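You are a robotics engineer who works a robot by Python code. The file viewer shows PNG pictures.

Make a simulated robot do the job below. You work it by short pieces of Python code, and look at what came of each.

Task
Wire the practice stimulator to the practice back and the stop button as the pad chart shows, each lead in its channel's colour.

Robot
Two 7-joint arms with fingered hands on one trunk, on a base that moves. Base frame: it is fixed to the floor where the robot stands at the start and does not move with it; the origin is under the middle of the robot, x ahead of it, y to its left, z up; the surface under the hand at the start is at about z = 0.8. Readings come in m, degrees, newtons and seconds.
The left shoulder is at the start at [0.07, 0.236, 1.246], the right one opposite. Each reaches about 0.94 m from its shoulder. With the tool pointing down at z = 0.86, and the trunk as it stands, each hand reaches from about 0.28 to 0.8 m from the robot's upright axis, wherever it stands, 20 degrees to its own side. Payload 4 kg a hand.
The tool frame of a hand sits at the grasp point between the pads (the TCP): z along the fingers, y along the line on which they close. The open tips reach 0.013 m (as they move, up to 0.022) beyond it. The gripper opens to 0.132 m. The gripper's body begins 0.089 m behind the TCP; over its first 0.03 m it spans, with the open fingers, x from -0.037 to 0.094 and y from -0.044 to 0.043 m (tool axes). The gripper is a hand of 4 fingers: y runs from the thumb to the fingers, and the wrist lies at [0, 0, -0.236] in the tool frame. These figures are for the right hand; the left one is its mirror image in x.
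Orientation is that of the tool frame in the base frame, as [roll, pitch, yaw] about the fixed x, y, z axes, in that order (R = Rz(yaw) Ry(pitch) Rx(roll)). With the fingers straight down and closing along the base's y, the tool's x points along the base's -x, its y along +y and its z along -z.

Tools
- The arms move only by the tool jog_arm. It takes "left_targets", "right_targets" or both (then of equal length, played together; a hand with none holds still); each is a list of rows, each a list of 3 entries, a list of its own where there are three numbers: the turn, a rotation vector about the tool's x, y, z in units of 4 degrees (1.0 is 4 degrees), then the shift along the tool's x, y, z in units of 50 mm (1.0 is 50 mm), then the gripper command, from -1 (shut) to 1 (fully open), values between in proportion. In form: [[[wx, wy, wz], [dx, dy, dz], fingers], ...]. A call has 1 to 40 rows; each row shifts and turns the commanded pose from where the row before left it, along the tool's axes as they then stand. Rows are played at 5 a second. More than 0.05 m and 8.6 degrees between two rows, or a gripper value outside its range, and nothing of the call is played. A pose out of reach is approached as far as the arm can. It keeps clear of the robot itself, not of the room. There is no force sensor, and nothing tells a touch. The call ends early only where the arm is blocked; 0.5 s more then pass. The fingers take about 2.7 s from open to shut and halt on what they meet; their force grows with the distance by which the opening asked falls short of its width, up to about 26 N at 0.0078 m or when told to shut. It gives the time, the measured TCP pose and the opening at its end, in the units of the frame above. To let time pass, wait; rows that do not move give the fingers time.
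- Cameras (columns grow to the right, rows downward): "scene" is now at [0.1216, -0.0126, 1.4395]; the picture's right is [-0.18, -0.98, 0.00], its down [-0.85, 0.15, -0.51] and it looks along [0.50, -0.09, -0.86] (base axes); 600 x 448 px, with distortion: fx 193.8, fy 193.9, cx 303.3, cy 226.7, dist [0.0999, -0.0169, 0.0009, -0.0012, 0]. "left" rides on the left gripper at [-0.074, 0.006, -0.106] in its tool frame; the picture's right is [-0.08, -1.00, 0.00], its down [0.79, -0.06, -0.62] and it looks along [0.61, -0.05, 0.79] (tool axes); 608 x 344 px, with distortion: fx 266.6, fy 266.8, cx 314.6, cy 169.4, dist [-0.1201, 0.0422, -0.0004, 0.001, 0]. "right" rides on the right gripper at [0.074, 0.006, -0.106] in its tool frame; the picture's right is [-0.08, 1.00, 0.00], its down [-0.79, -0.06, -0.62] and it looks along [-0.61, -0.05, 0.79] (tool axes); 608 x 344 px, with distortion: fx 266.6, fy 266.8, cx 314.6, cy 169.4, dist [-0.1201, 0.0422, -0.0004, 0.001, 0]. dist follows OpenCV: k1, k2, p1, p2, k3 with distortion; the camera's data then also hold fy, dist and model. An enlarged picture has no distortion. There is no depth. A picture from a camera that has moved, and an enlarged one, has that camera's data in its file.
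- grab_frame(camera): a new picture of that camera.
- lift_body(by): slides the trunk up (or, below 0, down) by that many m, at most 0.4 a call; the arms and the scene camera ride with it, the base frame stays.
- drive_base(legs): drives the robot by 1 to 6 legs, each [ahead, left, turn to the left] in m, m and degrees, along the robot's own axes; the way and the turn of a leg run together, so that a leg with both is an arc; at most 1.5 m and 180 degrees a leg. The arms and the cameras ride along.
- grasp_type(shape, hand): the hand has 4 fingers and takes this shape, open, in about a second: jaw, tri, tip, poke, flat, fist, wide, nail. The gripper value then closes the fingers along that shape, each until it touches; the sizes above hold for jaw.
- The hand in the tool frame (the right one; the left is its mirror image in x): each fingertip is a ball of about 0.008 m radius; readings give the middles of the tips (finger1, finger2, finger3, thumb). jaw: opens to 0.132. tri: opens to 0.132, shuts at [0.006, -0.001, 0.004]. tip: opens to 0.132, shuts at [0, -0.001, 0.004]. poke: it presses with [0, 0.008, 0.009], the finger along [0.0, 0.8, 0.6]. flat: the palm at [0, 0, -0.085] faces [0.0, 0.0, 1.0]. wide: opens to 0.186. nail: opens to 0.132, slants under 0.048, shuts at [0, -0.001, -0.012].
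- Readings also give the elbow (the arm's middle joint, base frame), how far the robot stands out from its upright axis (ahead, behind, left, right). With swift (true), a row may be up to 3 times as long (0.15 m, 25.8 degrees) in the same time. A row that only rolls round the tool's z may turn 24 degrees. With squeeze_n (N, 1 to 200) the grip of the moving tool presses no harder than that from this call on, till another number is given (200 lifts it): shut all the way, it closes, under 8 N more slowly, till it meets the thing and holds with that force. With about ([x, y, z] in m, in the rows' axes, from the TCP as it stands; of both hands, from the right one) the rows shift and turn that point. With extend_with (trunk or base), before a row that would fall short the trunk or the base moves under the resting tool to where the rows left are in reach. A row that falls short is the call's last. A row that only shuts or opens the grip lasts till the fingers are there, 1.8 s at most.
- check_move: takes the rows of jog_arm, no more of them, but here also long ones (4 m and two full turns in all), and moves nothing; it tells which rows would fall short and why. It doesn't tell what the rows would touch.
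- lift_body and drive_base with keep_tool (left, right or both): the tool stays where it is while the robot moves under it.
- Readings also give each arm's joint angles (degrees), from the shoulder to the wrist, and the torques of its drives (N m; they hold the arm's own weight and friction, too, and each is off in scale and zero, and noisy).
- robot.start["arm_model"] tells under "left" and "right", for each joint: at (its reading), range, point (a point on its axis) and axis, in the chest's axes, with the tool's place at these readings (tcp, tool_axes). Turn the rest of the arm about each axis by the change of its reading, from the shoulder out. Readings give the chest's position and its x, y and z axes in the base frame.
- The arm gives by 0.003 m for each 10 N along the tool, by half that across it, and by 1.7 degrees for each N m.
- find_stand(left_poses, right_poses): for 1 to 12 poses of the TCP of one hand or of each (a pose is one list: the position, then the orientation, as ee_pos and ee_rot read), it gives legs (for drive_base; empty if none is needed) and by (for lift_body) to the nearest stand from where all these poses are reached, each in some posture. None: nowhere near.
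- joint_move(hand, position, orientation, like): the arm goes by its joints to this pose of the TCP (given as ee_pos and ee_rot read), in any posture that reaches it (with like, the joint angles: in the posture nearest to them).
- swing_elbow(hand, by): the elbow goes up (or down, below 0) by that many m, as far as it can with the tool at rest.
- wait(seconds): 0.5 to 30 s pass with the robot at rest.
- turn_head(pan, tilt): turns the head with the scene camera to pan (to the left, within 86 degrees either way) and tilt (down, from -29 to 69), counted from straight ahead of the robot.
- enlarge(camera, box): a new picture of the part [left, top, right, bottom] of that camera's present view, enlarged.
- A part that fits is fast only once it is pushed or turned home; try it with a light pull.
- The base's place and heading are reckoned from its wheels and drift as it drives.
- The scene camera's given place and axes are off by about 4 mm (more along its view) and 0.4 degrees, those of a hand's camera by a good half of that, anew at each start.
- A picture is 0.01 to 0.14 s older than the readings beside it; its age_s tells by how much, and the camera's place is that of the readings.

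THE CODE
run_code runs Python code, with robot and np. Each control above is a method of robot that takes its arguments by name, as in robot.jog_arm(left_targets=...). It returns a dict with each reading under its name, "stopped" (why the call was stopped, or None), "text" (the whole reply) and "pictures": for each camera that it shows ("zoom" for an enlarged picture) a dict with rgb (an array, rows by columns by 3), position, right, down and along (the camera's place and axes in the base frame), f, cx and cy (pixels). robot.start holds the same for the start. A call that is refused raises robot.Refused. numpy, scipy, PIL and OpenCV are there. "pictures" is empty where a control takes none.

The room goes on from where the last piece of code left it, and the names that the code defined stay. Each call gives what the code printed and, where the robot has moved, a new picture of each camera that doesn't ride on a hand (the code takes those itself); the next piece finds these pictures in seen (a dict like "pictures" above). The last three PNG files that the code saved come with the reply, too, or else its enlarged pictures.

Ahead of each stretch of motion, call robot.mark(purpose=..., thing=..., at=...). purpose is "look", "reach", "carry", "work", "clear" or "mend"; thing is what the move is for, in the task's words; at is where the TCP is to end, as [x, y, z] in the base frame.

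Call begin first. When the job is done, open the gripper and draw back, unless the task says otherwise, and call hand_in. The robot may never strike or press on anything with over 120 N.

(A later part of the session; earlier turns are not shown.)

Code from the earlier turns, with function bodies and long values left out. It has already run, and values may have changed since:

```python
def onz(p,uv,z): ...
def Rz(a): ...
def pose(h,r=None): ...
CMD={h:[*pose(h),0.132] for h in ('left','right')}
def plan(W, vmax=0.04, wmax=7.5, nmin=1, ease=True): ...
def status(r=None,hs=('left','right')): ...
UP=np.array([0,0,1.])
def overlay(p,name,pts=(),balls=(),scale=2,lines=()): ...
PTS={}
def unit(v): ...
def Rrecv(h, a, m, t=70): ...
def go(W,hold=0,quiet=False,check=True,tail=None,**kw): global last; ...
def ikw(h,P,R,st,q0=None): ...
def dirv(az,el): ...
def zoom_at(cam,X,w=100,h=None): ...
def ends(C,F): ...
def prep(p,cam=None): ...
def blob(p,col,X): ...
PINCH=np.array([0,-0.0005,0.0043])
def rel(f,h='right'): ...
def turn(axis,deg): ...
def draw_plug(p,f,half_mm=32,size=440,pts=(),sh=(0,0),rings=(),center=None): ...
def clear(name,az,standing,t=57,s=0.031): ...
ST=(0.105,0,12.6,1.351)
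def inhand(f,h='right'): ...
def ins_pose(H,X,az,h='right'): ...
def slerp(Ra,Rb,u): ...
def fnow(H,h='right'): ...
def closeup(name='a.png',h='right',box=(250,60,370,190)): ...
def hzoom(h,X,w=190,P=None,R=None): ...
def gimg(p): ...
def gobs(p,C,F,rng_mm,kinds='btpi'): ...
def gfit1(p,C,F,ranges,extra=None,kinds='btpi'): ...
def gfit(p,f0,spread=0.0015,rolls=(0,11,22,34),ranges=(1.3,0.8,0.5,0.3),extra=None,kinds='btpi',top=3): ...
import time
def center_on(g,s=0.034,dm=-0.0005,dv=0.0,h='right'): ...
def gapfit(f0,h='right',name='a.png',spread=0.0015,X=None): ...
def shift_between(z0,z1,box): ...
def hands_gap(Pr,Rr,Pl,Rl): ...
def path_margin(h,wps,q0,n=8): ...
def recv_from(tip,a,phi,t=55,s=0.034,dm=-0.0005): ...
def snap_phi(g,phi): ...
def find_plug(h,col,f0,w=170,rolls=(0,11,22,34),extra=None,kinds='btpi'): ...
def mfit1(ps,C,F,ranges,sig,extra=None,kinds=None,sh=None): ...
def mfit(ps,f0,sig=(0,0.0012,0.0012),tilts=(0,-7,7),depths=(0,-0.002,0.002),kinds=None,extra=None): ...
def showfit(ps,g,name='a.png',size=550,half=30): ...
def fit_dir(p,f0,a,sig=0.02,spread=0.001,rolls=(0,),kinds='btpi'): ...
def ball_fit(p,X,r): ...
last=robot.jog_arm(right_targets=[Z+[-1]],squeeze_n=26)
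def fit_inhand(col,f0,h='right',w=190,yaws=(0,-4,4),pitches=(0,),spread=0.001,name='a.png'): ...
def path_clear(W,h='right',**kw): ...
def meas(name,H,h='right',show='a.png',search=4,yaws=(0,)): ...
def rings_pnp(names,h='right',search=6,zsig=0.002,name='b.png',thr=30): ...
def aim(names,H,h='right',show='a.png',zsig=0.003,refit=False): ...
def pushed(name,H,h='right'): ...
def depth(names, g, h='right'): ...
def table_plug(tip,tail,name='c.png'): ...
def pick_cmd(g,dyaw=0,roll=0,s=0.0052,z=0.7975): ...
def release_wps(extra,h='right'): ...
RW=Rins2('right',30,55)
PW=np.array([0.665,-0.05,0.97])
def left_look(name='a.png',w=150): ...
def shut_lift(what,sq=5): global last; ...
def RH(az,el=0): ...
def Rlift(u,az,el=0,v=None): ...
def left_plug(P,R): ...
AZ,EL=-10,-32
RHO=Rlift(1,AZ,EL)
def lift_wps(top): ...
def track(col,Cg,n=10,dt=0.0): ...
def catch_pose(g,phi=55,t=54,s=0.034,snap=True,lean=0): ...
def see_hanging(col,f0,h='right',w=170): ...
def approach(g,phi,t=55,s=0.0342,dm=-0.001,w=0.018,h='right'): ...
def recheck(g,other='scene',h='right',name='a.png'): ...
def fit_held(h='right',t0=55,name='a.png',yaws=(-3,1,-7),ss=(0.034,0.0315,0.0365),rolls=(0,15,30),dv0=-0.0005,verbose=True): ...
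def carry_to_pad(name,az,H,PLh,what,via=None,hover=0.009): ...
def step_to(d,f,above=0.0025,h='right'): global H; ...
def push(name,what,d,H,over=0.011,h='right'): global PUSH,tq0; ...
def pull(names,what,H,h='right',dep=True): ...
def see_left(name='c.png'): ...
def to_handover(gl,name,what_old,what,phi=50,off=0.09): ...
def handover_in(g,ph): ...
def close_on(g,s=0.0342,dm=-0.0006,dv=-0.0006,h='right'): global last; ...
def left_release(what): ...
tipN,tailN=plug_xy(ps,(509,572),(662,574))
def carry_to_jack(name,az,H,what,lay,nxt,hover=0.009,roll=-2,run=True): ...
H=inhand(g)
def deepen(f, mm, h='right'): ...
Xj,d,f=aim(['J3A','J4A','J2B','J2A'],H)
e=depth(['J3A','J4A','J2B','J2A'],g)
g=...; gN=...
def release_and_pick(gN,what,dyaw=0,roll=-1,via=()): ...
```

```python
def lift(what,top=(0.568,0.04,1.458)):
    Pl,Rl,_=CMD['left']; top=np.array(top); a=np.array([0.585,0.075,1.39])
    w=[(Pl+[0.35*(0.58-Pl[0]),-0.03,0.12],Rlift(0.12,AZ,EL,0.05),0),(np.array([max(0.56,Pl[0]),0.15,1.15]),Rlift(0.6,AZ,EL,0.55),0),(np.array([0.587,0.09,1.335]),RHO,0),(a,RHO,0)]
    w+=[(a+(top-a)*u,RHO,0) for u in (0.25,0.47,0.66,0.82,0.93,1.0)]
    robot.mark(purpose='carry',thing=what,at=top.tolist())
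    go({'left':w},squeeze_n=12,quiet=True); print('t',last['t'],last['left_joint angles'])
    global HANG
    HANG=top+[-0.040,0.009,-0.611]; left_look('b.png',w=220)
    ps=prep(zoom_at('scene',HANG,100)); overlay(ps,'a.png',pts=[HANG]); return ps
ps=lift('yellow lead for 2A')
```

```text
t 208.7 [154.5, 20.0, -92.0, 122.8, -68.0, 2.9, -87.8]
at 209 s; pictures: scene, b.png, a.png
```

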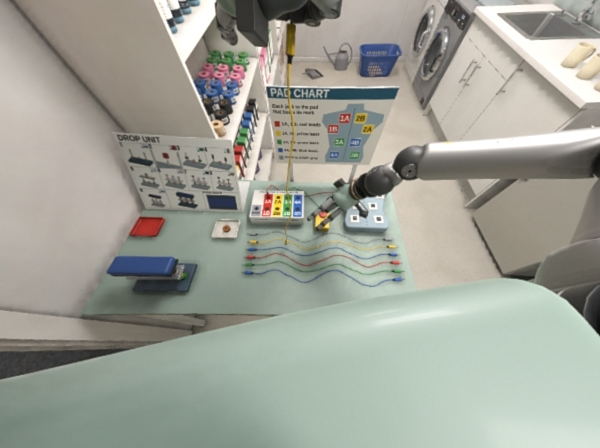

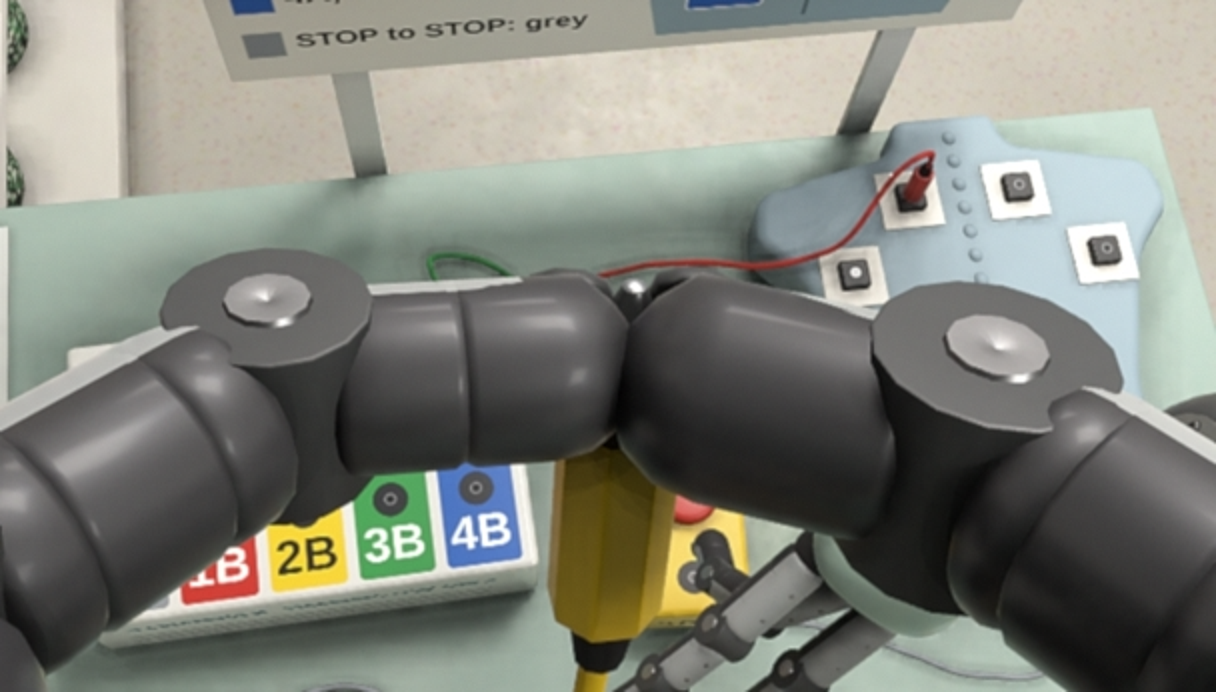

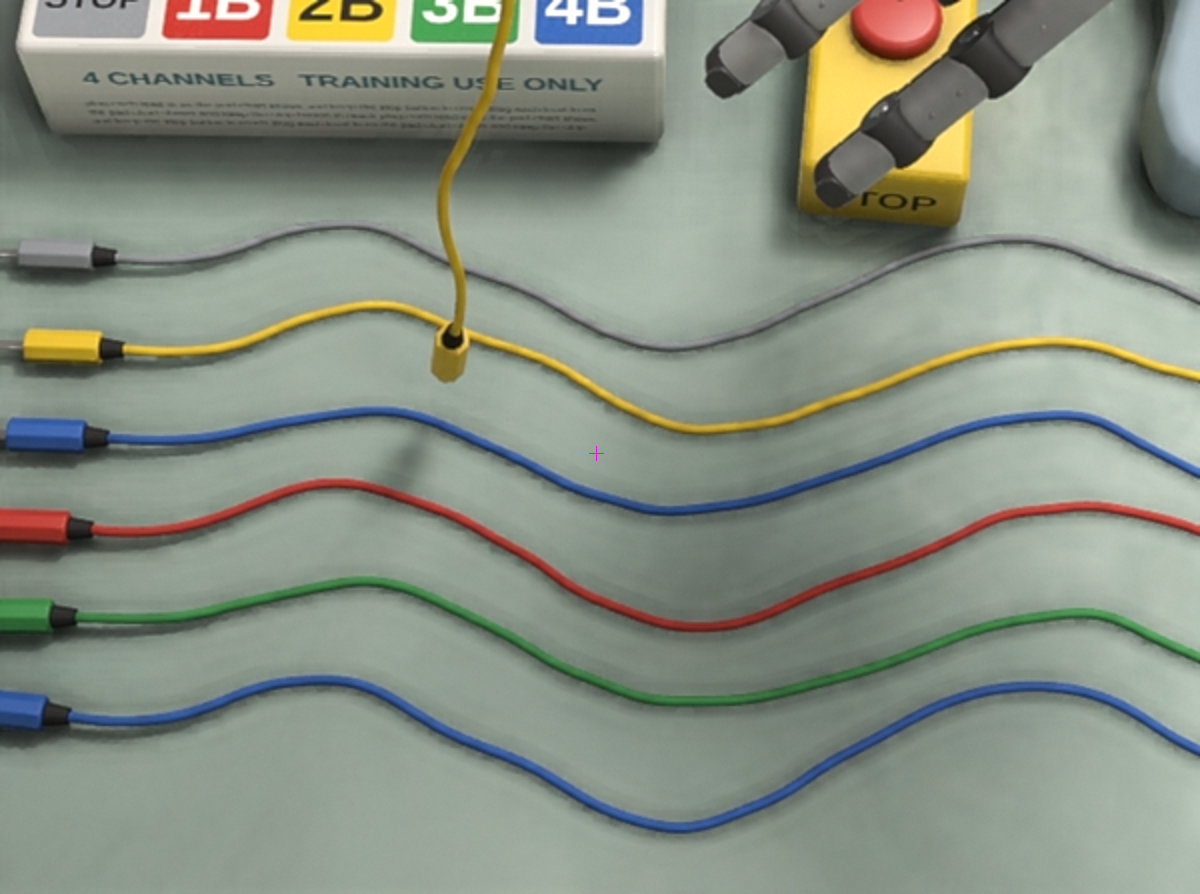

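```python
def to_catch(col,what,phi=52):
    f0=dict(C=HANG.copy(),a=-UP,tip=HANG-UP*0.02675)
    Pr,Rr,m_=recv_from(f0['tip'],-UP,phi,54.5); Ppre=Pr-m_*0.040+UP*0.003
    W={'right':[(np.array([Pr[0]+0.04,Pr[1]-0.11,0.925]),slerp(CMD['right'][1],Rr,0.6),0.026),(Ppre-m_*0.025+UP*0.012,Rr,0.026),(Ppre,Rr,0.026)]}
    robot.mark(purpose='reach',thing=what,at=Pr.tolist()); go(W,vmax=0.03,quiet=True)
    for i in range(3):
        p=hzoom('right',HANG,170); b=blob(p,col,HANG); print(None if b is None else b.round(1),end=' '); time.sleep(0.8)
    return see_hanging(col,f0)
g=to_catch('yellow','yellow lead, plug for pad 2A')
```

```text
[313.  188.7] [309.  176.4] [306.7 170.3] blobs [0.5316 0.0553 0.8433] [np.float64(0.0008626623221633285), np.float64(0.0008626623221634462)]
160 ['200/227', '40/40'] [[0.0, -0.0], [1.2, -0.3]] tip [0.5346 0.0581 0.8169] a [ 0.025  0.048 -0.999] {'s': 41.4, 'dm': -46.9, 'dv': 0.0, 't': 57.4, 'yaw': 0.3}
at 213 s; pictures: scene, a.png
```

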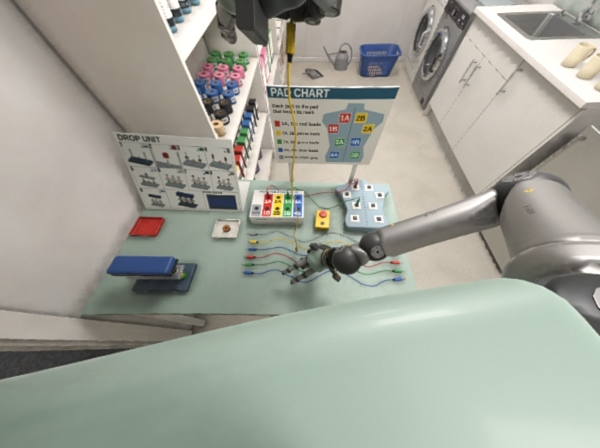

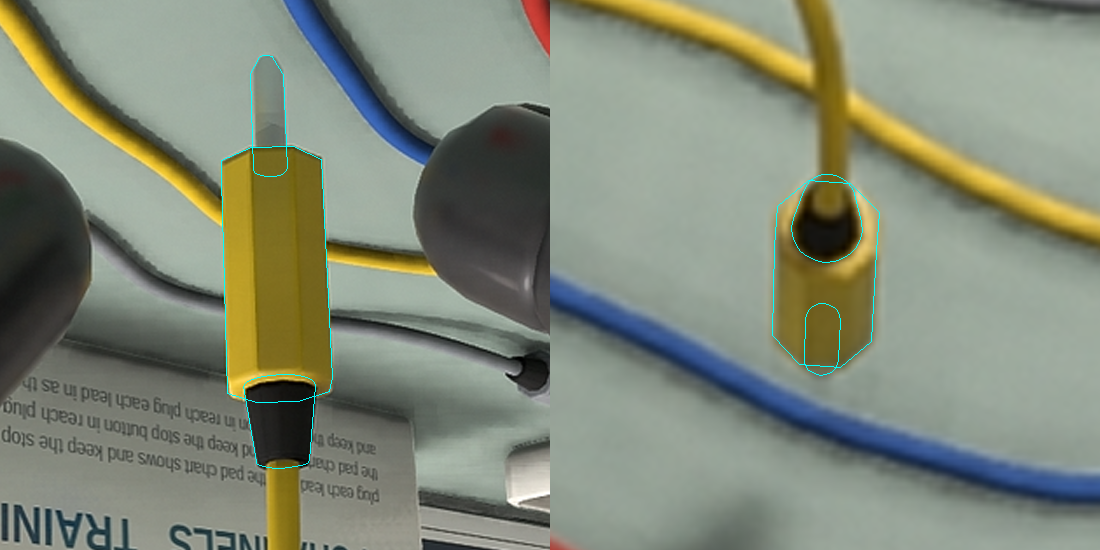

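```python
def sample(col,g,n=3,first=2.5,dt=0.5):
    global last
    out=[]
    for i in range(n):
        last=robot.wait(seconds=first if i==0 else dt); p=hzoom('right',g['C'],170); b=blob(p,col,g['C'])
        X=onz(p,b,g['C'][2]); out.append((last['t'],X,p)); print(last['t'],((X-g['C'])*1000).round(1)[:2],end='; ')
    return out
S=sample('yellow',g,4)
```

```text
216.0 [-2.1 -3.4]; 216.5 [-2.1 -3.4]; 217.0 [-2.1 -3.4]; 217.5 [-2.1 -3.4];
at 218 s; pictures: scene, 639_zoom.png, 641_zoom.png, 643_zoom.png
```

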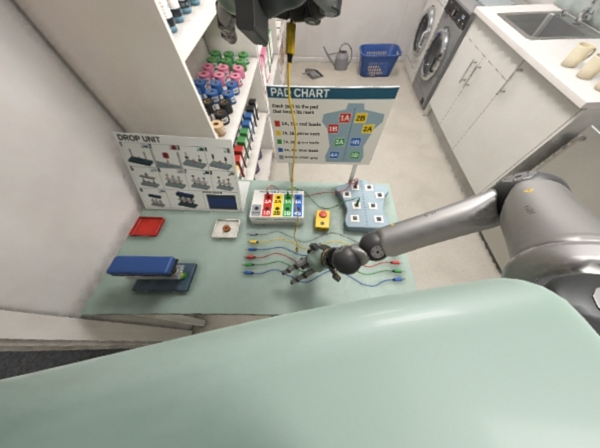

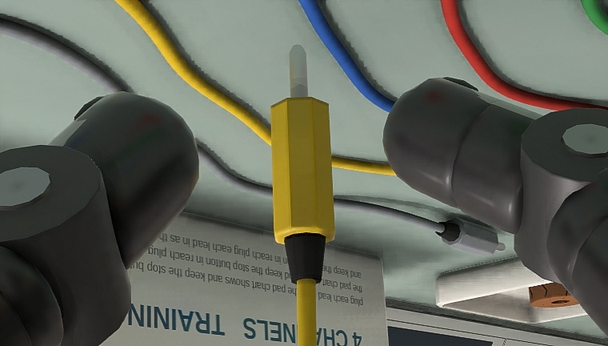

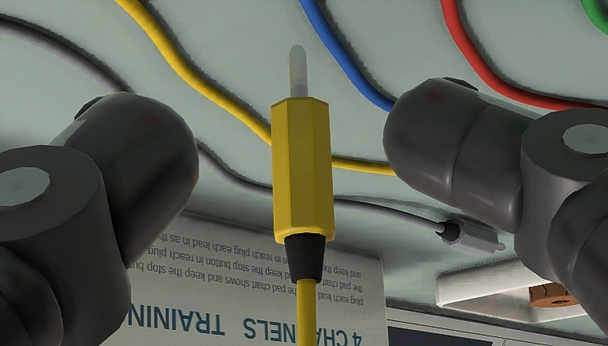

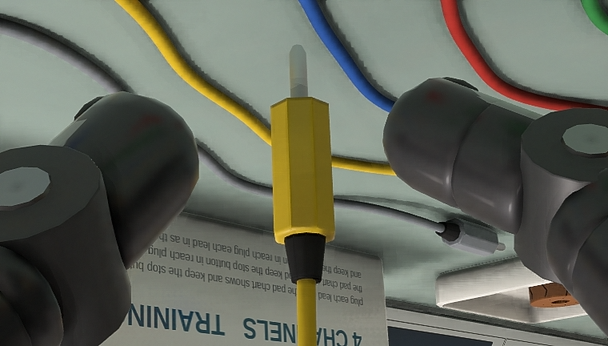

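```python
g=see_hanging('yellow',g)
approach(g,52)
def recheck(g,col,h='right'):
    g1,p=find_plug(h,col,g,w=190,extra=lambda C,F:np.cross(F[:,2],g['a'])/0.02); print(round(g1['score']),g1['n'],'moved',((g1['C']-g['C'])*1000).round(1),end=' '); rel(g1,h)
    draw_plug(p,g1,size=600).save('b.png'); return g1
g1=recheck(g,'yellow')
```

```text
blobs [0.5303 0.0532 0.8437] [np.float64(0.0010804317072155088), np.float64(0.0010804317072154487)]
156 ['200/223', '40/40'] [[0.0, 0.0], [0.9, 0.1]] tip [0.5336 0.0559 0.8172] a [ 0.022  0.042 -0.999] {'s': 41.0, 'dm': -44.9, 'dv': 0.3, 't': 57.0, 'yaw': 0.3}
phi 45.2
111 b90/97 t36/36 p19/51 i28/39  moved [-1.7 -3.3  0.5] {'s': 34.5, 'dm': 1.0, 'dv': 0.3, 't': 54.8, 'yaw': 0.2}
at 219 s; pictures: scene, a.png, b.png
```

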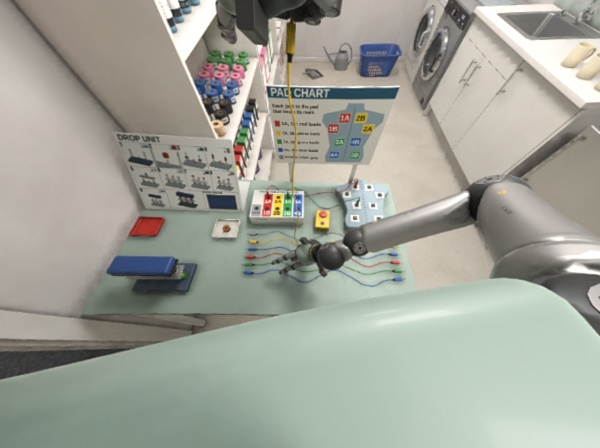

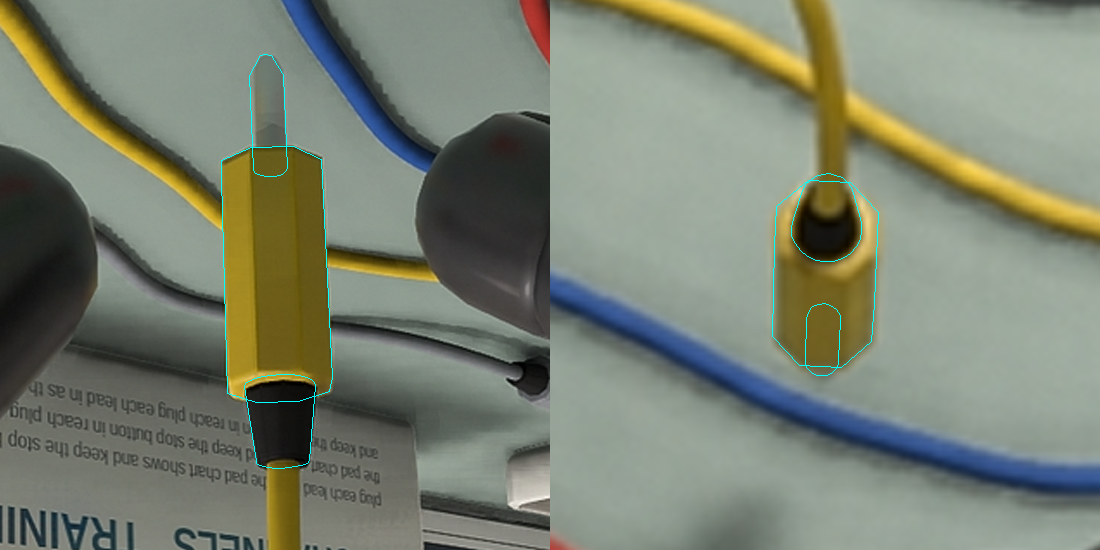

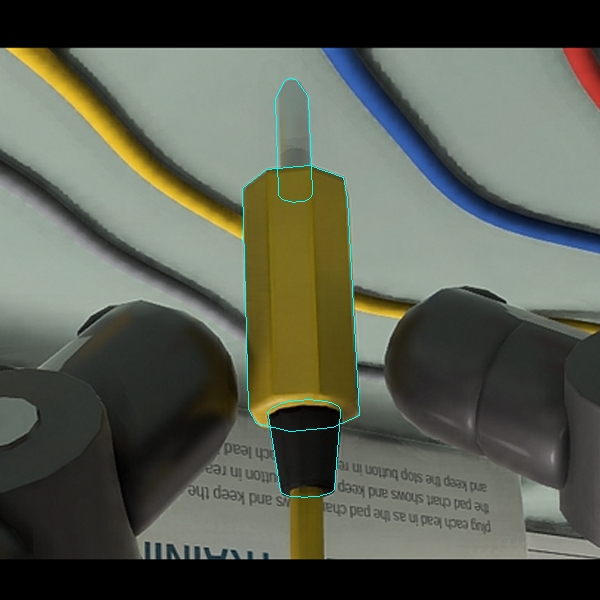

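```python
close_on(g1,dm=-0.0008)
g=fit_held(); H=inhand(g)
for PLx in ([0.68,0.02,1.15],[0.68,0.03,1.18]):
    fl=left_plug(np.array(PLx),RHO); Pr,Rr,m_=recv_from(fl['tip'],fl['a'],50)
    print(PLx,ikw('left',PLx,RHO,ST,np.array([128.0,11.8,-114.5,129.9,-58.4,-38.7,-85.7]))[0].round(),ikw('right',Pr,Rr,ST,np.array([-22.5,-2.5,-16.8,121.6,-6.8,24.1,118.5]))[0].round(),np.linalg.norm(fl['tail']-PTS['P2A']-UP*0.034))
print(clear('P2A',40,['P1A','P3A']),clear('J2A',20,['J1A','J3A']))
```

```text
shift [-0.6 -1.9 -0.4]
t 220.5 w 0.0097
92 b61/77 t36/37 p30/39 i38/41  {'s': 33.6, 'dm': -2.3, 'dv': 0.1, 't': 50.2, 'yaw': -3.3}
[0.68, 0.02, 1.15] [ 107.    7. -107.  115.  -62.  -49.  -99.] [-15.   3. -14. 108.  -3.  32. 124.] 0.4398704696328509
[0.68, 0.03, 1.18] [ 112.    9. -107.  117.  -62.  -44.  -98.] [-14.   3. -16. 112.  -0.  27. 124.] 0.46371740378989557
(np.float64(25.284006249494944), np.float64(25.252521082332887), np.float64(114.95402192926582)) (np.float64(15.53279546973173), np.float64(14.783894167575896), np.float64(12.507517131116323))
at 221 s; pictures: scene, a.png
```

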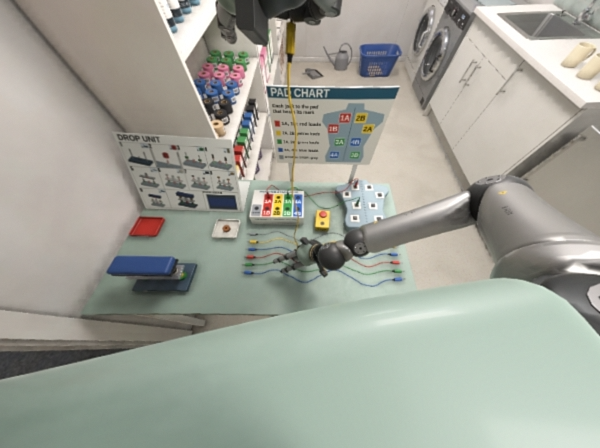

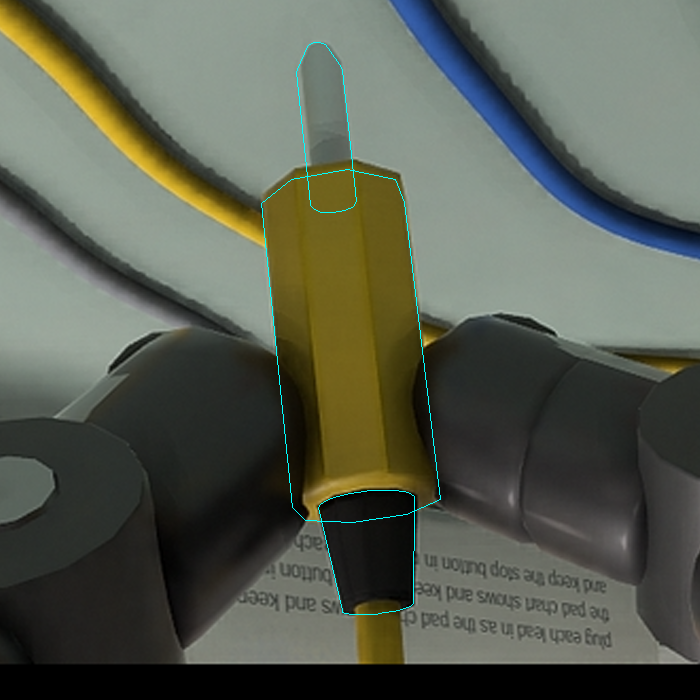

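```python
def polish(p,g,h='right',extra=None,kinds='btpi',pts=(0,-3,3,-6,6),dds=(0,-0.0015,0.0015)):
    P,R=pose(h); vd=unit(g['C']-p['position']); out=[]
    for pt in pts:
        for dd in dds:
            Q=turn(R[:,1],pt); x=gfit1(p,g['C']+vd*dd,Q@g['F'],(0.7,0.45,0.3,0.25),extra,kinds)
            if x: out.append(x)
    out.sort(key=lambda g:-g['score']); return out
def fit_held(h='right',t0=55,name='a.png',yaws=(-3,1,-7),ss=(0.034,0.0318,0.036),rolls=(0,15,30),dv0=-0.0007,g0=None,kinds='btpi'):
    P,R=pose(h); G=P+R@PINCH; out=[]
    def ex(C,F):
        d=G-C; aa=F[:,2]; mm=unit(np.cross(aa,R[:,1])); return np.array([(d@mm+0.0005)/0.002,(d@np.cross(mm,aa)-dv0)/0.001,(np.degrees(np.arcsin(aa@R[:,2]))-t0)/3])
    p=hzoom(h,G+R@np.array([0.57,0,0.82])*0.010,200)
    if g0 is None:
        for y in yaws:
            a=R@unit([np.cos(np.radians(t0)),np.tan(np.radians(y)),np.sin(np.radians(t0))]); m=unit(np.cross(a,R[:,1])); v=np.cross(m,a)
            for s in ss:
                for r0 in rolls:
                    g=gfit1(p,G+a*(s-0.02675)-v*dv0,np.stack([m,np.cross(a,m),a],1)@Rz(r0),(1.6,1.0,0.6,0.35),ex,kinds)
                    if g: out.append(g)
    else: out=[gfit(p,g0,spread=0.0008,rolls=(0,),extra=ex,kinds=kinds)]
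    out.sort(key=lambda g:-g['score']); o2=polish(p,out[0],h,ex,kinds); g=o2[0]
    print([(round(x['score']),round(np.degrees(np.arcsin(x['a']@R[:,2])),1)) for x in o2[:8:2]],g['n'],end=' '); rel(g,h)
    if name: draw_plug(p,g,size=700,half_mm=28).save(name)
    return g
g=fit_held(g0=g); H=inhand(g)
```

```text
[(95, np.float64(54.3)), (93, np.float64(54.1)), (93, np.float64(54.1)), (93, np.float64(54.1))] b71/81 t33/34 p28/40 i25/28  {'s': 33.2, 'dm': 0.8, 'dv': -0.1, 't': 54.3, 'yaw': -3.4}
at 221 s; pictures: a.png
```

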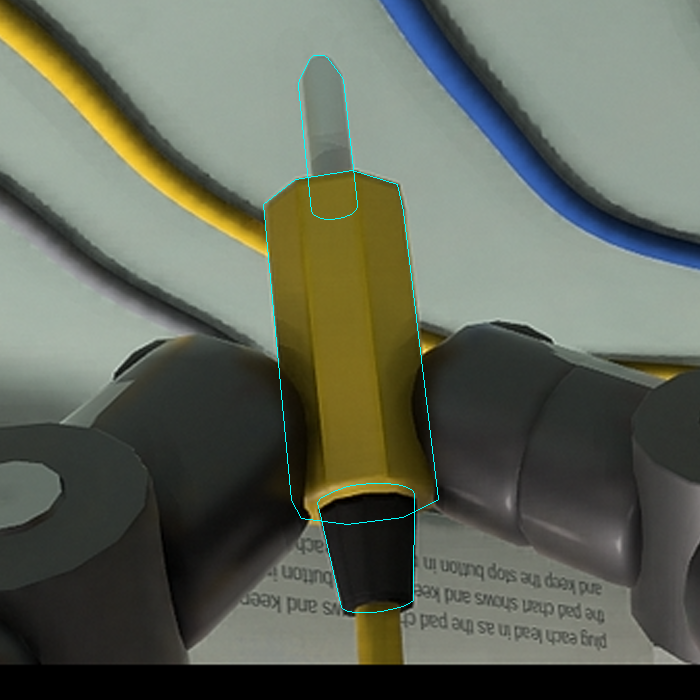

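```python
def carry_to_pad(name,az,H,PLh,what,zc=0.985,hover=0.008):
    PP,RP=ins_pose(H,PTS[name]+UP*hover,az); Pc,Rc,_=CMD['right']; Pl,Rl,_=CMD['left']; PLh=np.array(PLh,float); mp=dirv(90-az,0)
    a=Pc+0.2*(PP-Pc); a[2]=0.95; b=Pc+0.75*(PP-Pc)-mp*0.02; b[2]=zc; c=PP+UP*0.04-mp*0.006
    W={'right':[(a,slerp(Rc,RP,0.25),0),(b,slerp(Rc,RP,0.9),0),(c,RP,0),(PP,RP,0)],
       'left':[(Pl+0.28*(PLh-Pl),Rl,0),(Pl+0.8*(PLh-Pl),RHO,0),(Pl+0.98*(PLh-Pl),RHO,0),(PLh,RHO,0)]}
    path_clear(W,vmax=0.035)
    robot.mark(purpose='carry',thing=what,at=PP.tolist()); go(W,vmax=0.035,quiet=True)
    print('t',last['t'],'q',last['right_joint angles'],last['left_joint angles'])
def aim(names,H,h='right',show='a.png',zsig=0.003,refit=False):
    Xj=rings_pnp(names,h,zsig=zsig,thr=55); f=fnow(H,h); p=hzoom(h,Xj+UP*0.006,102)
    if refit: f=fit_held(g0=f,t0=np.degrees(np.arcsin(H['a'][2])),name=None)
    d=Xj-f['tip']; print('tip->ring mm',(d*1000).round(1),'tilt',np.degrees(np.arccos(-f['a'][2])).round(1))
    refl=f['tip'].copy(); refl[2]=2*Xj[2]-refl[2]
    q=dict(p,rgb=(np.clip(p['rgb']/255.*1.6,0,1)**0.7*255).astype(np.uint8))
    if show: draw_plug(q,f,half_mm=14,size=700,rings=[Xj],pts=[refl,np.r_[f['tip'][:2],Xj[2]]],center=Xj+UP*0.005).save(show)
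    return Xj,d,f
carry_to_pad('P2A',40,H,[0.68,0.03,1.17],'yellow lead, plug for pad 2A')
Xj,d,f=aim(['P2A','P2B','P4B','P1B'],H,refit=True)
overlay(robot.grab_frame(camera='right')['pictures']['right'],'c.png')
```

```text
max x 0.789 min z 0.849 hands gap 199 rows 20
t 225.6 q [74.6, 63.5, -106.8, 67.3, -27.2, 24.1, -21.4] [122.6, 3.6, -118.4, 118.8, -52.6, -41.0, -89.6]
P2A 90 [-0.5  0.   0. ]; P2B 27 [ 9.1 -0.4  0. ]; P4B 90 [-0.6  0.1  0. ]; P1B 90 [-0.4 -0.2  0. ]; 
 offset mm [-0.6 -0.1  0.1] +- [0.3 0.4 0.3] yaw -0.06 rms 0.19
[(100, np.float64(54.0)), (100, np.float64(54.0)), (99, np.float64(54.0)), (99, np.float64(54.1))] b72/86 t33/34 p32/48 i36/40  {'s': 33.9, 'dm': 0.3, 'dv': 0.0, 't': 54.0, 'yaw': -3.4}
tip->ring mm [-0.9 -0.8 -4.9] tilt 0.2
at 226 s; pictures: scene, b.png, a.png, c.png
```

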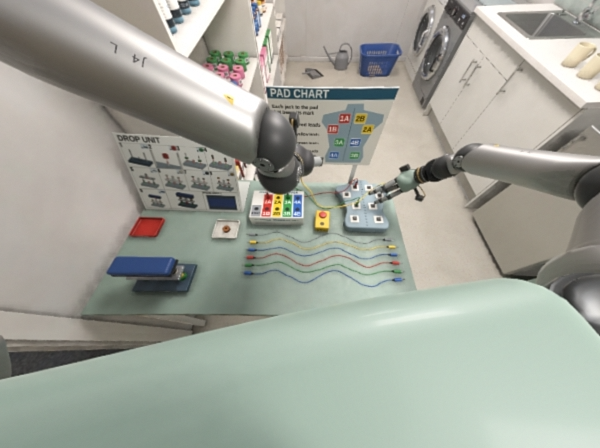

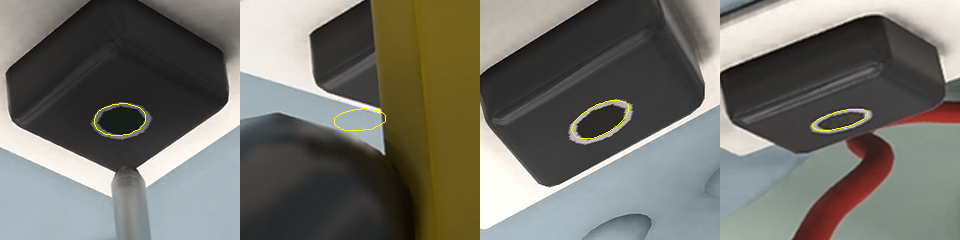

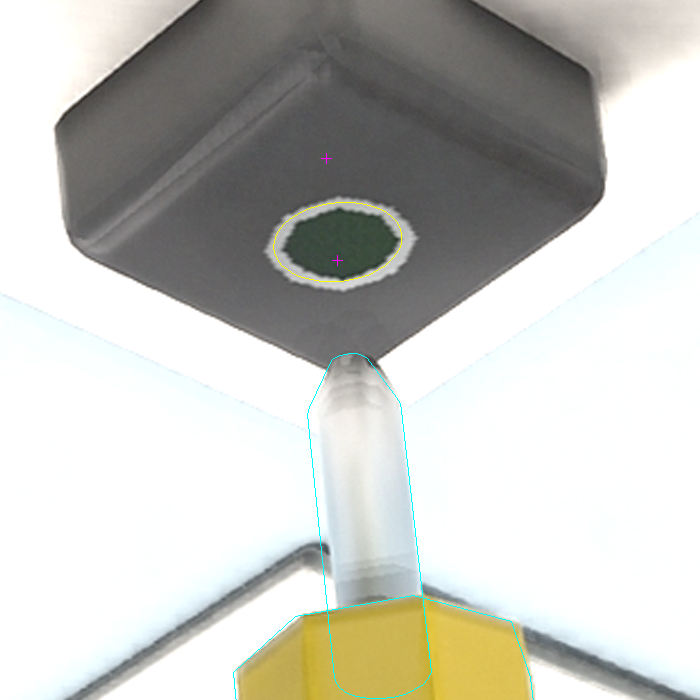

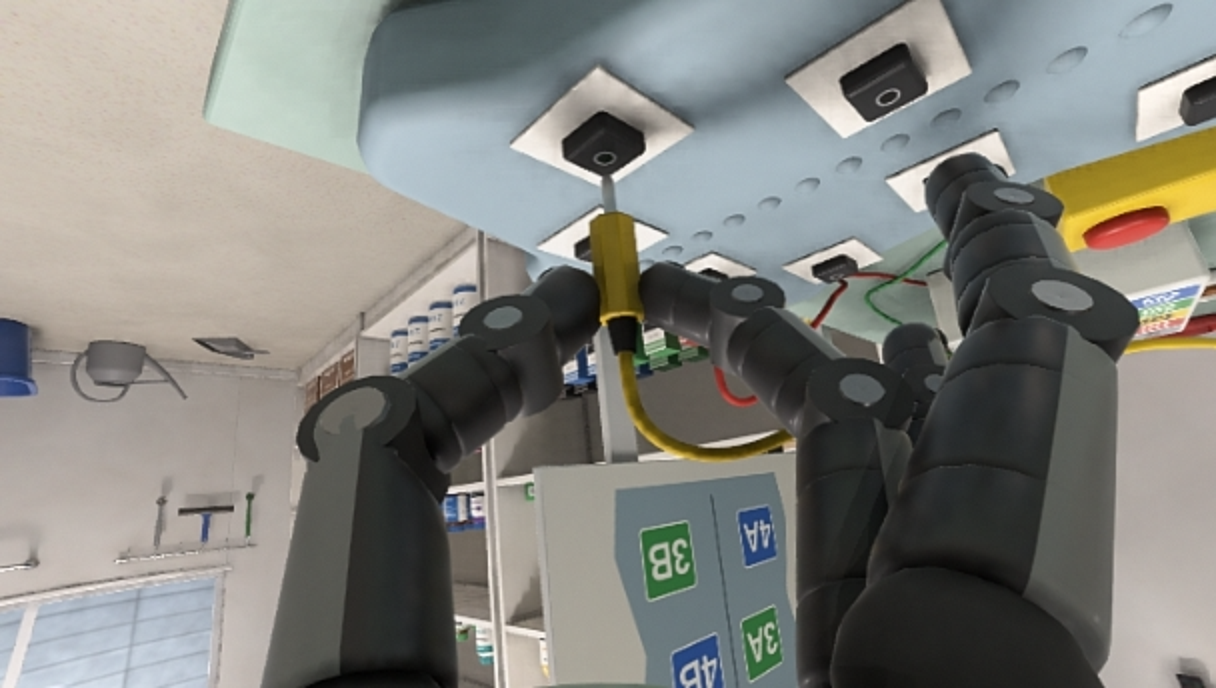

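```python
step_to(d,f,above=0.0025)
Xj,d,f=aim(['P2A','P4B','P1B'],H)
```

```text
P2A 77 [-0.7 -0.7  0. ]; P4B 90 [-0.3 -1.   0. ]; P1B 90 [-0.7 -2.2  0. ]; 
 offset mm [-0.1 -0.  -0.7] +- [0.3 0.4 0.3] yaw -0.04 rms 0.18
tip->ring mm [ 1.1  0.4 -2.4] tilt 0.2
at 226 s; pictures: scene, b.png, a.png
```

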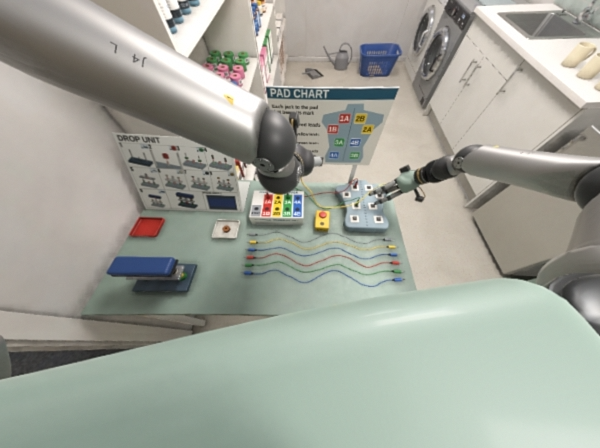

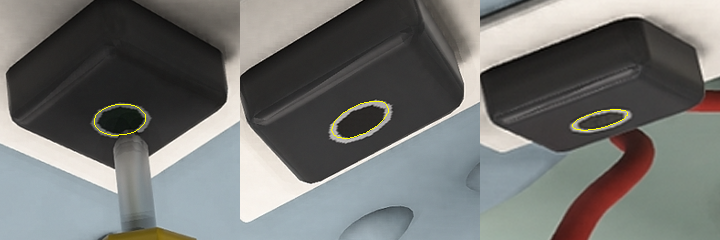

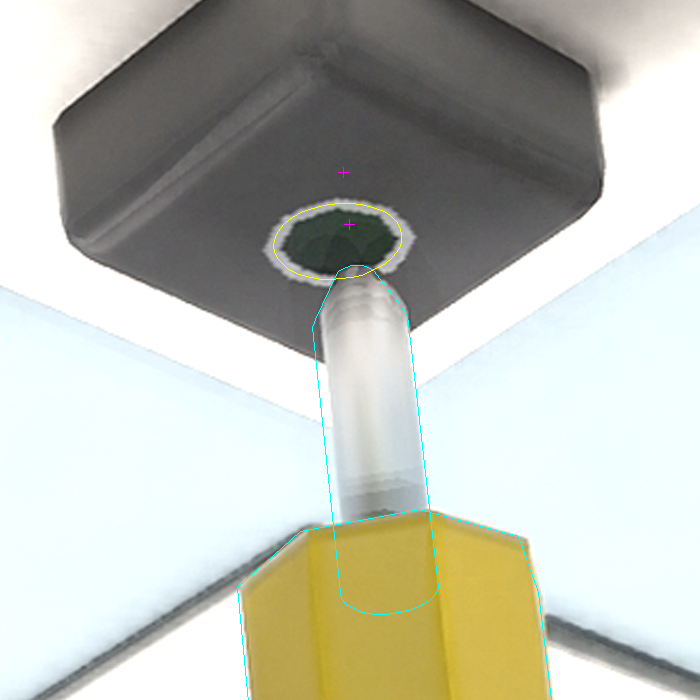

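```python
g=push('P2A','yellow plug into pad 2A',d-dirv(50,0)*0.0004,H,over=0.012)
e=depth(['P2A','P4B','P1B'],g); z=closeup('c.png')
```

```text
t 228.3 err [1.7 3.1 7.2] force [ -1.1  -2.2 -15.7] w 0.01
82 b66/86 t37/37 p0/0 i39/42  [-0.032 -0.046 -0.998] {'s': 32.1, 'dm': -0.9, 'dv': -0.5, 't': 50.0, 'yaw': -3.5}
P4B 90 [-0.2  1.4  0. ]; P1B 89 [-0.2  0.8  0. ]; 
 offset mm [-0.1  1.7 -0.2] +- [0.2 1.2 0.6] yaw -0.07 rms 0.1
body face above the jack top, mm [ 0.5 -0.4 -0.3]
at 228 s; pictures: scene, a.png, b.png, c.png
```

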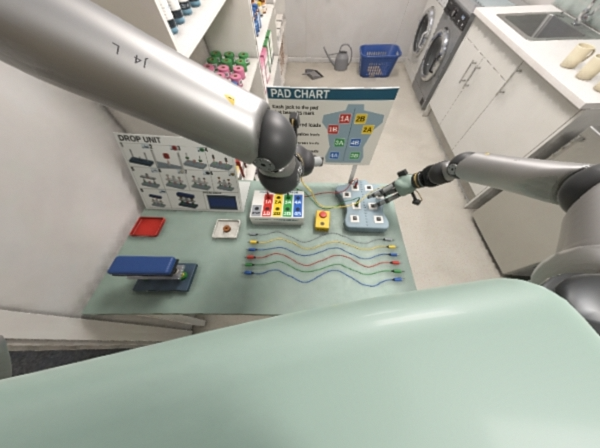

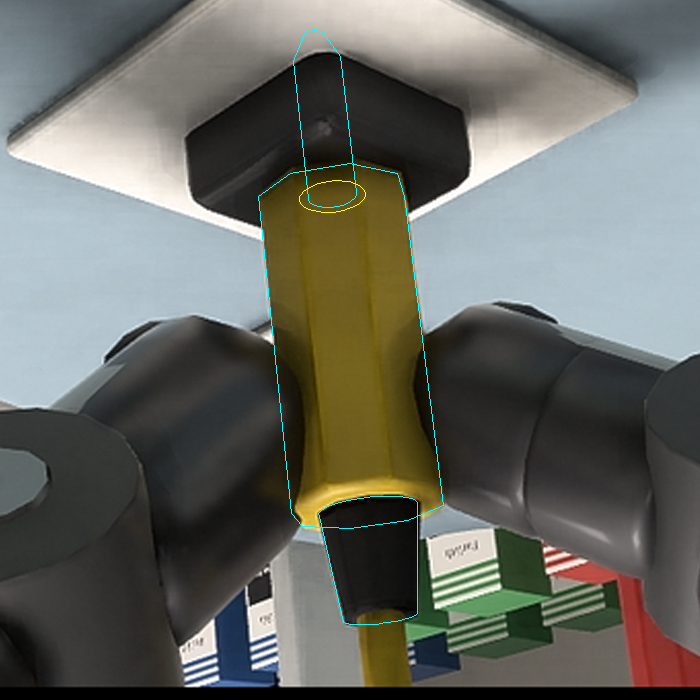

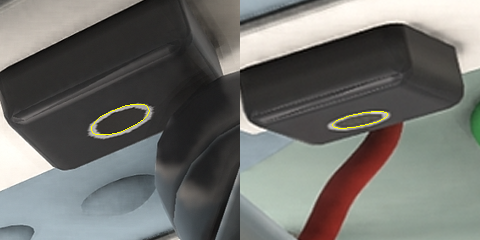

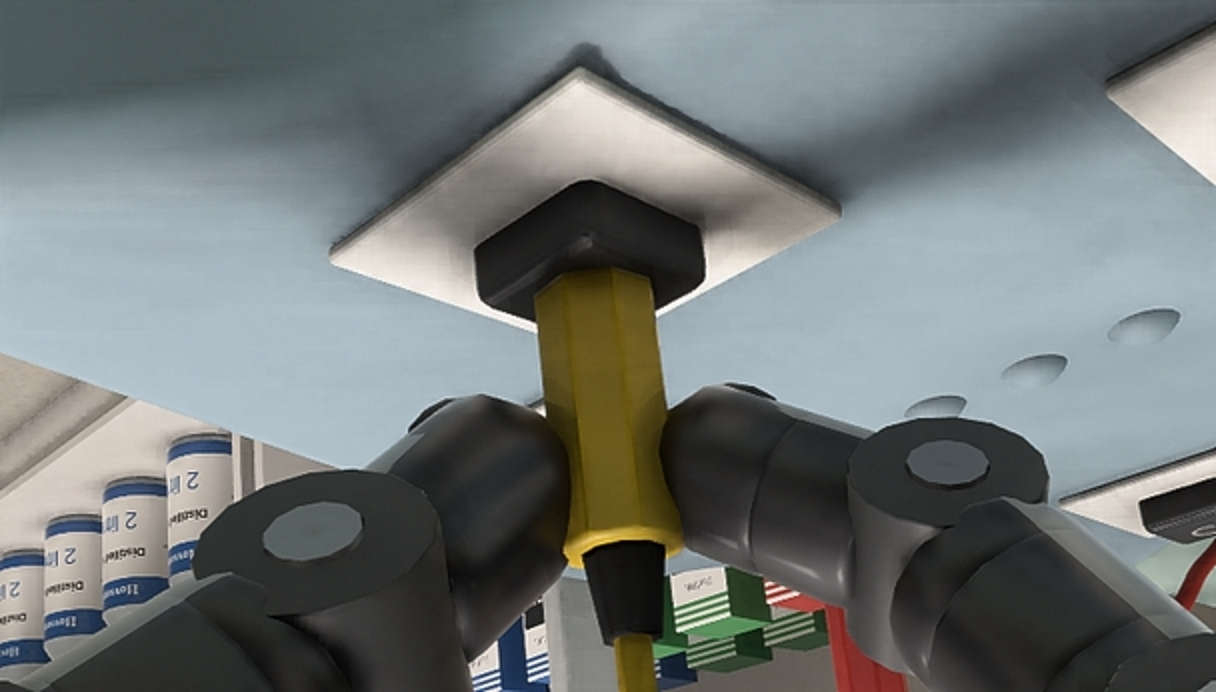

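```python
g=pull(['P2A','P4B','P1B'],'yellow plug in pad 2A',H,dep=False); e=depth(['P2A','P4B','P1B'],g)
assert abs(e[2])<0.001
gl=see_left(); HLk=inhand(gl,'left')
g,ph=to_handover(gl,'P2A','yellow plug in pad 2A','yellow lead, plug for jack 2A')
overlay(zoom_at('scene',np.array([0.78,-0.12,0.85]),130),'b.png')
```

```text
t 229.0 err [ 0.1 -0.1 -6.7] force [-3.1 -3.   5. ] w 0.0099
81 b59/78 t37/37 p0/0 i33/40  [-0.017 -0.029 -0.999] {'s': 33.5, 'dm': -0.9, 'dv': -0.2, 't': 52.2, 'yaw': -4.0}
P4B 90 [-0.2 -2.6  0. ]; P1B 89 [-1.5 -5.6  0. ]; 
 offset mm [ 0.3  0.5 -1.6] +- [0.2 1.2 0.6] yaw -0.13 rms 0.24
body face above the jack top, mm [ 0.6 -0.4 -0.3]
left plug 62 b59/63 t15/15 p0/0 i28/30  tip (tool) [-4.4 -1.7 -3. ] a (tool) [-1.     0.007  0.001]
max x 0.781 min z 0.857 hands gap 14 rows 37
37 rows: right hand would fall short: row 34 (row 34: the arm would meet the robot's body; short by 0.014 m and 6.0 degrees; another posture of the arm reaches the last pose; with extend_with the robot looks for a place from which the rows are in reach)
right fingertips at the last pose, as now bent (base frame): [[0.7, -0.049, 1.126], [0.654, 0.004, 1.144], [0.703, -0.014, 1.096], [0.637, 0.014, 1.154]]
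Traceback (most recent call last):
  File "code152", line 4, in <module>
    g,ph=to_handover(gl,'P2A','yellow plug in pad 2A','yellow lead, plug for jack 2A')
         ~~~~~~~~~~~^^^^^^^^^^^^^^^^^^^^^^^^^^^^^^^^^^^^^^^^^^^^^^^^^^^^^^^^^^^^^^^^^^
  File "code135", line 7, in to_handover
    path_clear({'right':rw+rest}); c=chk({'right':rw+rest}); assert 'every row is in reach' in c['text']
                                                                    ^^^^^^^^^^^^^^^^^^^^^^^^^^^^^^^^^^^^
AssertionError
at 229 s; pictures: scene, a.png, b.png, c.png
```

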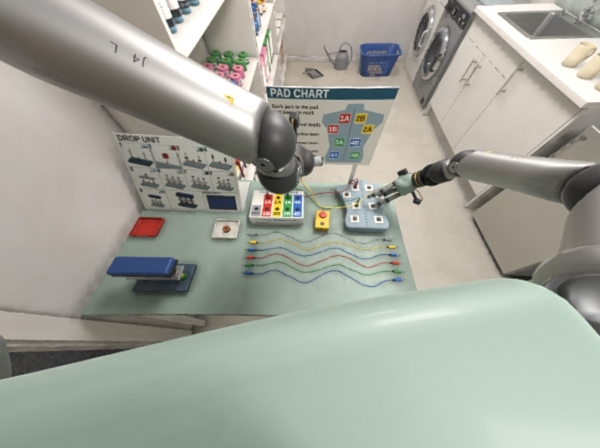

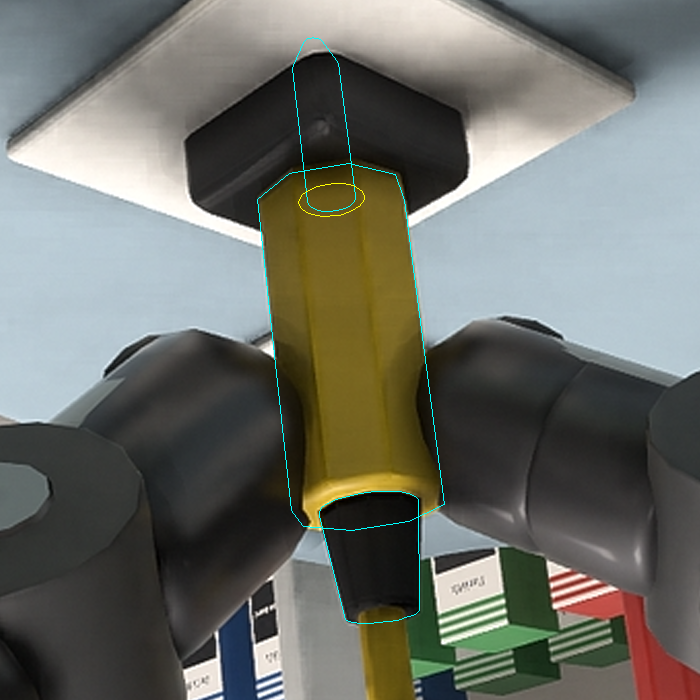

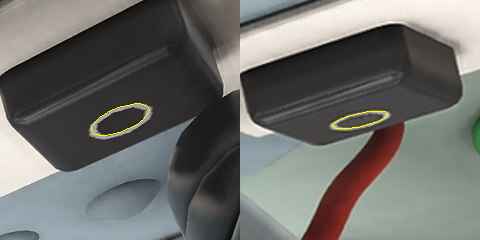

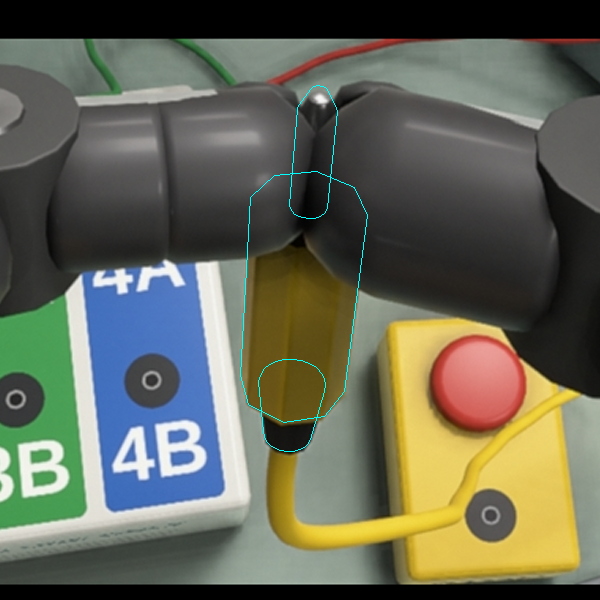

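```python
def handover_wps(gl,phi=50,off=0.09,back=0.075,zb=0.02,u=0.9,el=10):
    P0,Rc,mp=PUSH; ph=snap_phi(gl,phi); Pr,Rr,m_=recv_from(gl['tip'],gl['a'],ph,55.5)
    az=np.degrees(np.arctan2(mp[1],mp[0])); am=(az+np.degrees(np.arctan2(m_[1],m_[0])))/2
    Rm=Rrecv('right',dirv(am+90,el),unit(dirv(am,0)),56)
    rw=release_wps([]); Pb=(P0+Pr)/2-dirv(am,0)*off+UP*zb; Pd=Pr-m_*back-gl['a']*0.02; Ppre=Pr-m_*0.028-gl['a']*0.003
    return rw,[(Pb,Rm,0.026),(Pd,slerp(Rm,Rr,u),0.026),(Ppre,Rr,0.026)],ph,Pr
for kw in (dict(),dict(back=0.055),dict(back=0.055,u=0.8),dict(phi=10),dict(phi=10,back=0.06),dict(off=0.07,zb=0.06,back=0.06)):
    rw,rest,ph,Pr=handover_wps(gl,**kw); r=robot.check_move(**plan({'right':rw+rest})[0]); print(kw,round(ph),r['text'].split('\n')[0][:150])
```

```text
{} 54 right hand would fall short: row 34 (row 34: the arm would meet the robot's body; short by 0.014 m and 6.0 degrees; another posture of the arm reaches
{'back': 0.055} 54 right hand would fall short: row 34 (row 34: the arm would meet the robot's body; short by 0.014 m and 6.0 degrees; another posture of the arm reaches
{'back': 0.055, 'u': 0.8} 54 right hand would fall short: row 33 (row 33: the arm would meet the robot's body; short by 0.004 m and 2.0 degrees; another posture of the arm reaches
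{'phi': 10} 7 every row is in reach
{'phi': 10, 'back': 0.06} 7 every row is in reach
{'off': 0.07, 'zb': 0.06, 'back': 0.06} 54 right hand would fall short: row 34 (row 34: the arm would meet the robot's body; short by 0.013 m and 6.0 degrees; another posture of the arm reaches
at 229 s; pictures: scene
```

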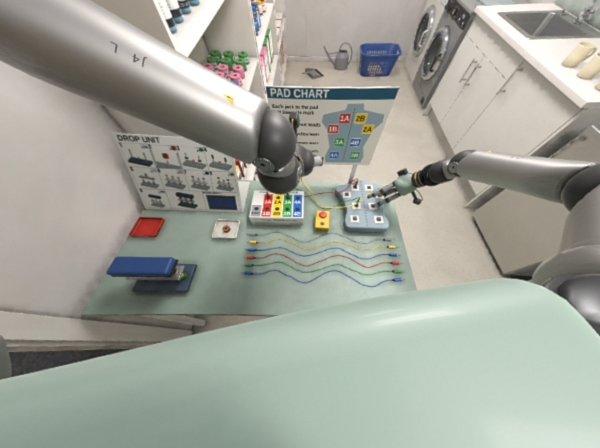

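```python
def handover_wps(gl,phi=50,off=0.09,back=0.07,zb=0.02,u=0.9,el=10,snap=True):
    P0,Rc,mp=PUSH; ph=snap_phi(gl,phi) if snap else phi; Pr,Rr,m_=recv_from(gl['tip'],gl['a'],ph,55.5)
    az=np.degrees(np.arctan2(mp[1],mp[0])); am=(az+np.degrees(np.arctan2(m_[1],m_[0])))/2
    Rm=Rrecv('right',dirv(am+90,el),unit(dirv(am,0)),56)
    rw=release_wps([]); Pb=(P0+Pr)/2-dirv(am,0)*off+UP*zb; Pd=Pr-m_*back-gl['a']*0.02; Ppre=Pr-m_*0.028-gl['a']*0.003
    return rw,[(Pb,Rm,0.026),(Pd,slerp(Rm,Rr,u),0.026),(Ppre,Rr,0.026)],ph,Pr
def plug_at(HL,P,R):
    F=R@HL['F']; C=P+R@HL['C']; tip,tail=ends(C,F); return dict(C=C,F=F,a=F[:,2],tip=tip,tail=tail)
Pl,Rl,_=CMD['left']
for dP,dy,phi,snap in (([0,0,0],0,45,False),([0,0,0],0,40,False),([0,0,0],0,35,False),([0,0,0],-12,42,True),([0,-0.03,0.03],0,50,True),([0.02,-0.03,0.03],-8,45,True)):
    P2,R2=Pl+dP,Rz(dy)@Rl; g2=plug_at(HLk,P2,R2)
    rw,rest,ph,Pr=handover_wps(g2,phi,snap=snap); W={'right':rw+rest+[(Pr,rest[-1][1],0.02)],'left':[(Pl,Rl,0)]*3+[(P2,R2,0)]*4}
    r=robot.check_move(**plan(W,vmax=0.045,wmax=8)[0]); print(dP,dy,round(ph),hands_gap(Pr,rest[-1][1],P2,R2)[0],r['text'].split('\n')[0][:150])
```

```text
[0, 0, 0] 0 45 15 right hand would fall short: row 31 (row 31: the arm would meet the robot's body; short by 0.006 m and 3.0 degrees; another posture of the arm reaches
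[0, 0, 0] 0 40 15 right hand would fall short: row 30 (row 30: the arm would meet the robot's body; short by 0.006 m and 3.0 degrees; another posture of the arm reaches
[0, 0, 0] 0 35 14 right hand would fall short: row 30 (row 30: the arm would meet the robot's body; short by 0.016 m and 7.0 degrees; another posture of the arm reaches
[0, 0, 0] -12 41 16 right hand would fall short: row 31 (row 31: the arm would meet the robot's body; short by 0.013 m and 6.0 degrees; another posture of the arm reaches
[0, -0.03, 0.03] 0 53 16 right hand would fall short: row 32 (row 32: the arm would meet the robot's body; short by 0.008 m and 3.0 degrees; another posture of the arm reaches
[0.02, -0.03, 0.03] -8 45 16 right hand would fall short: row 31 (row 31: the arm would meet the robot's body; short by 0.008 m and 3.0 degrees; another posture of the arm reaches
at 229 s; pictures: scene
```

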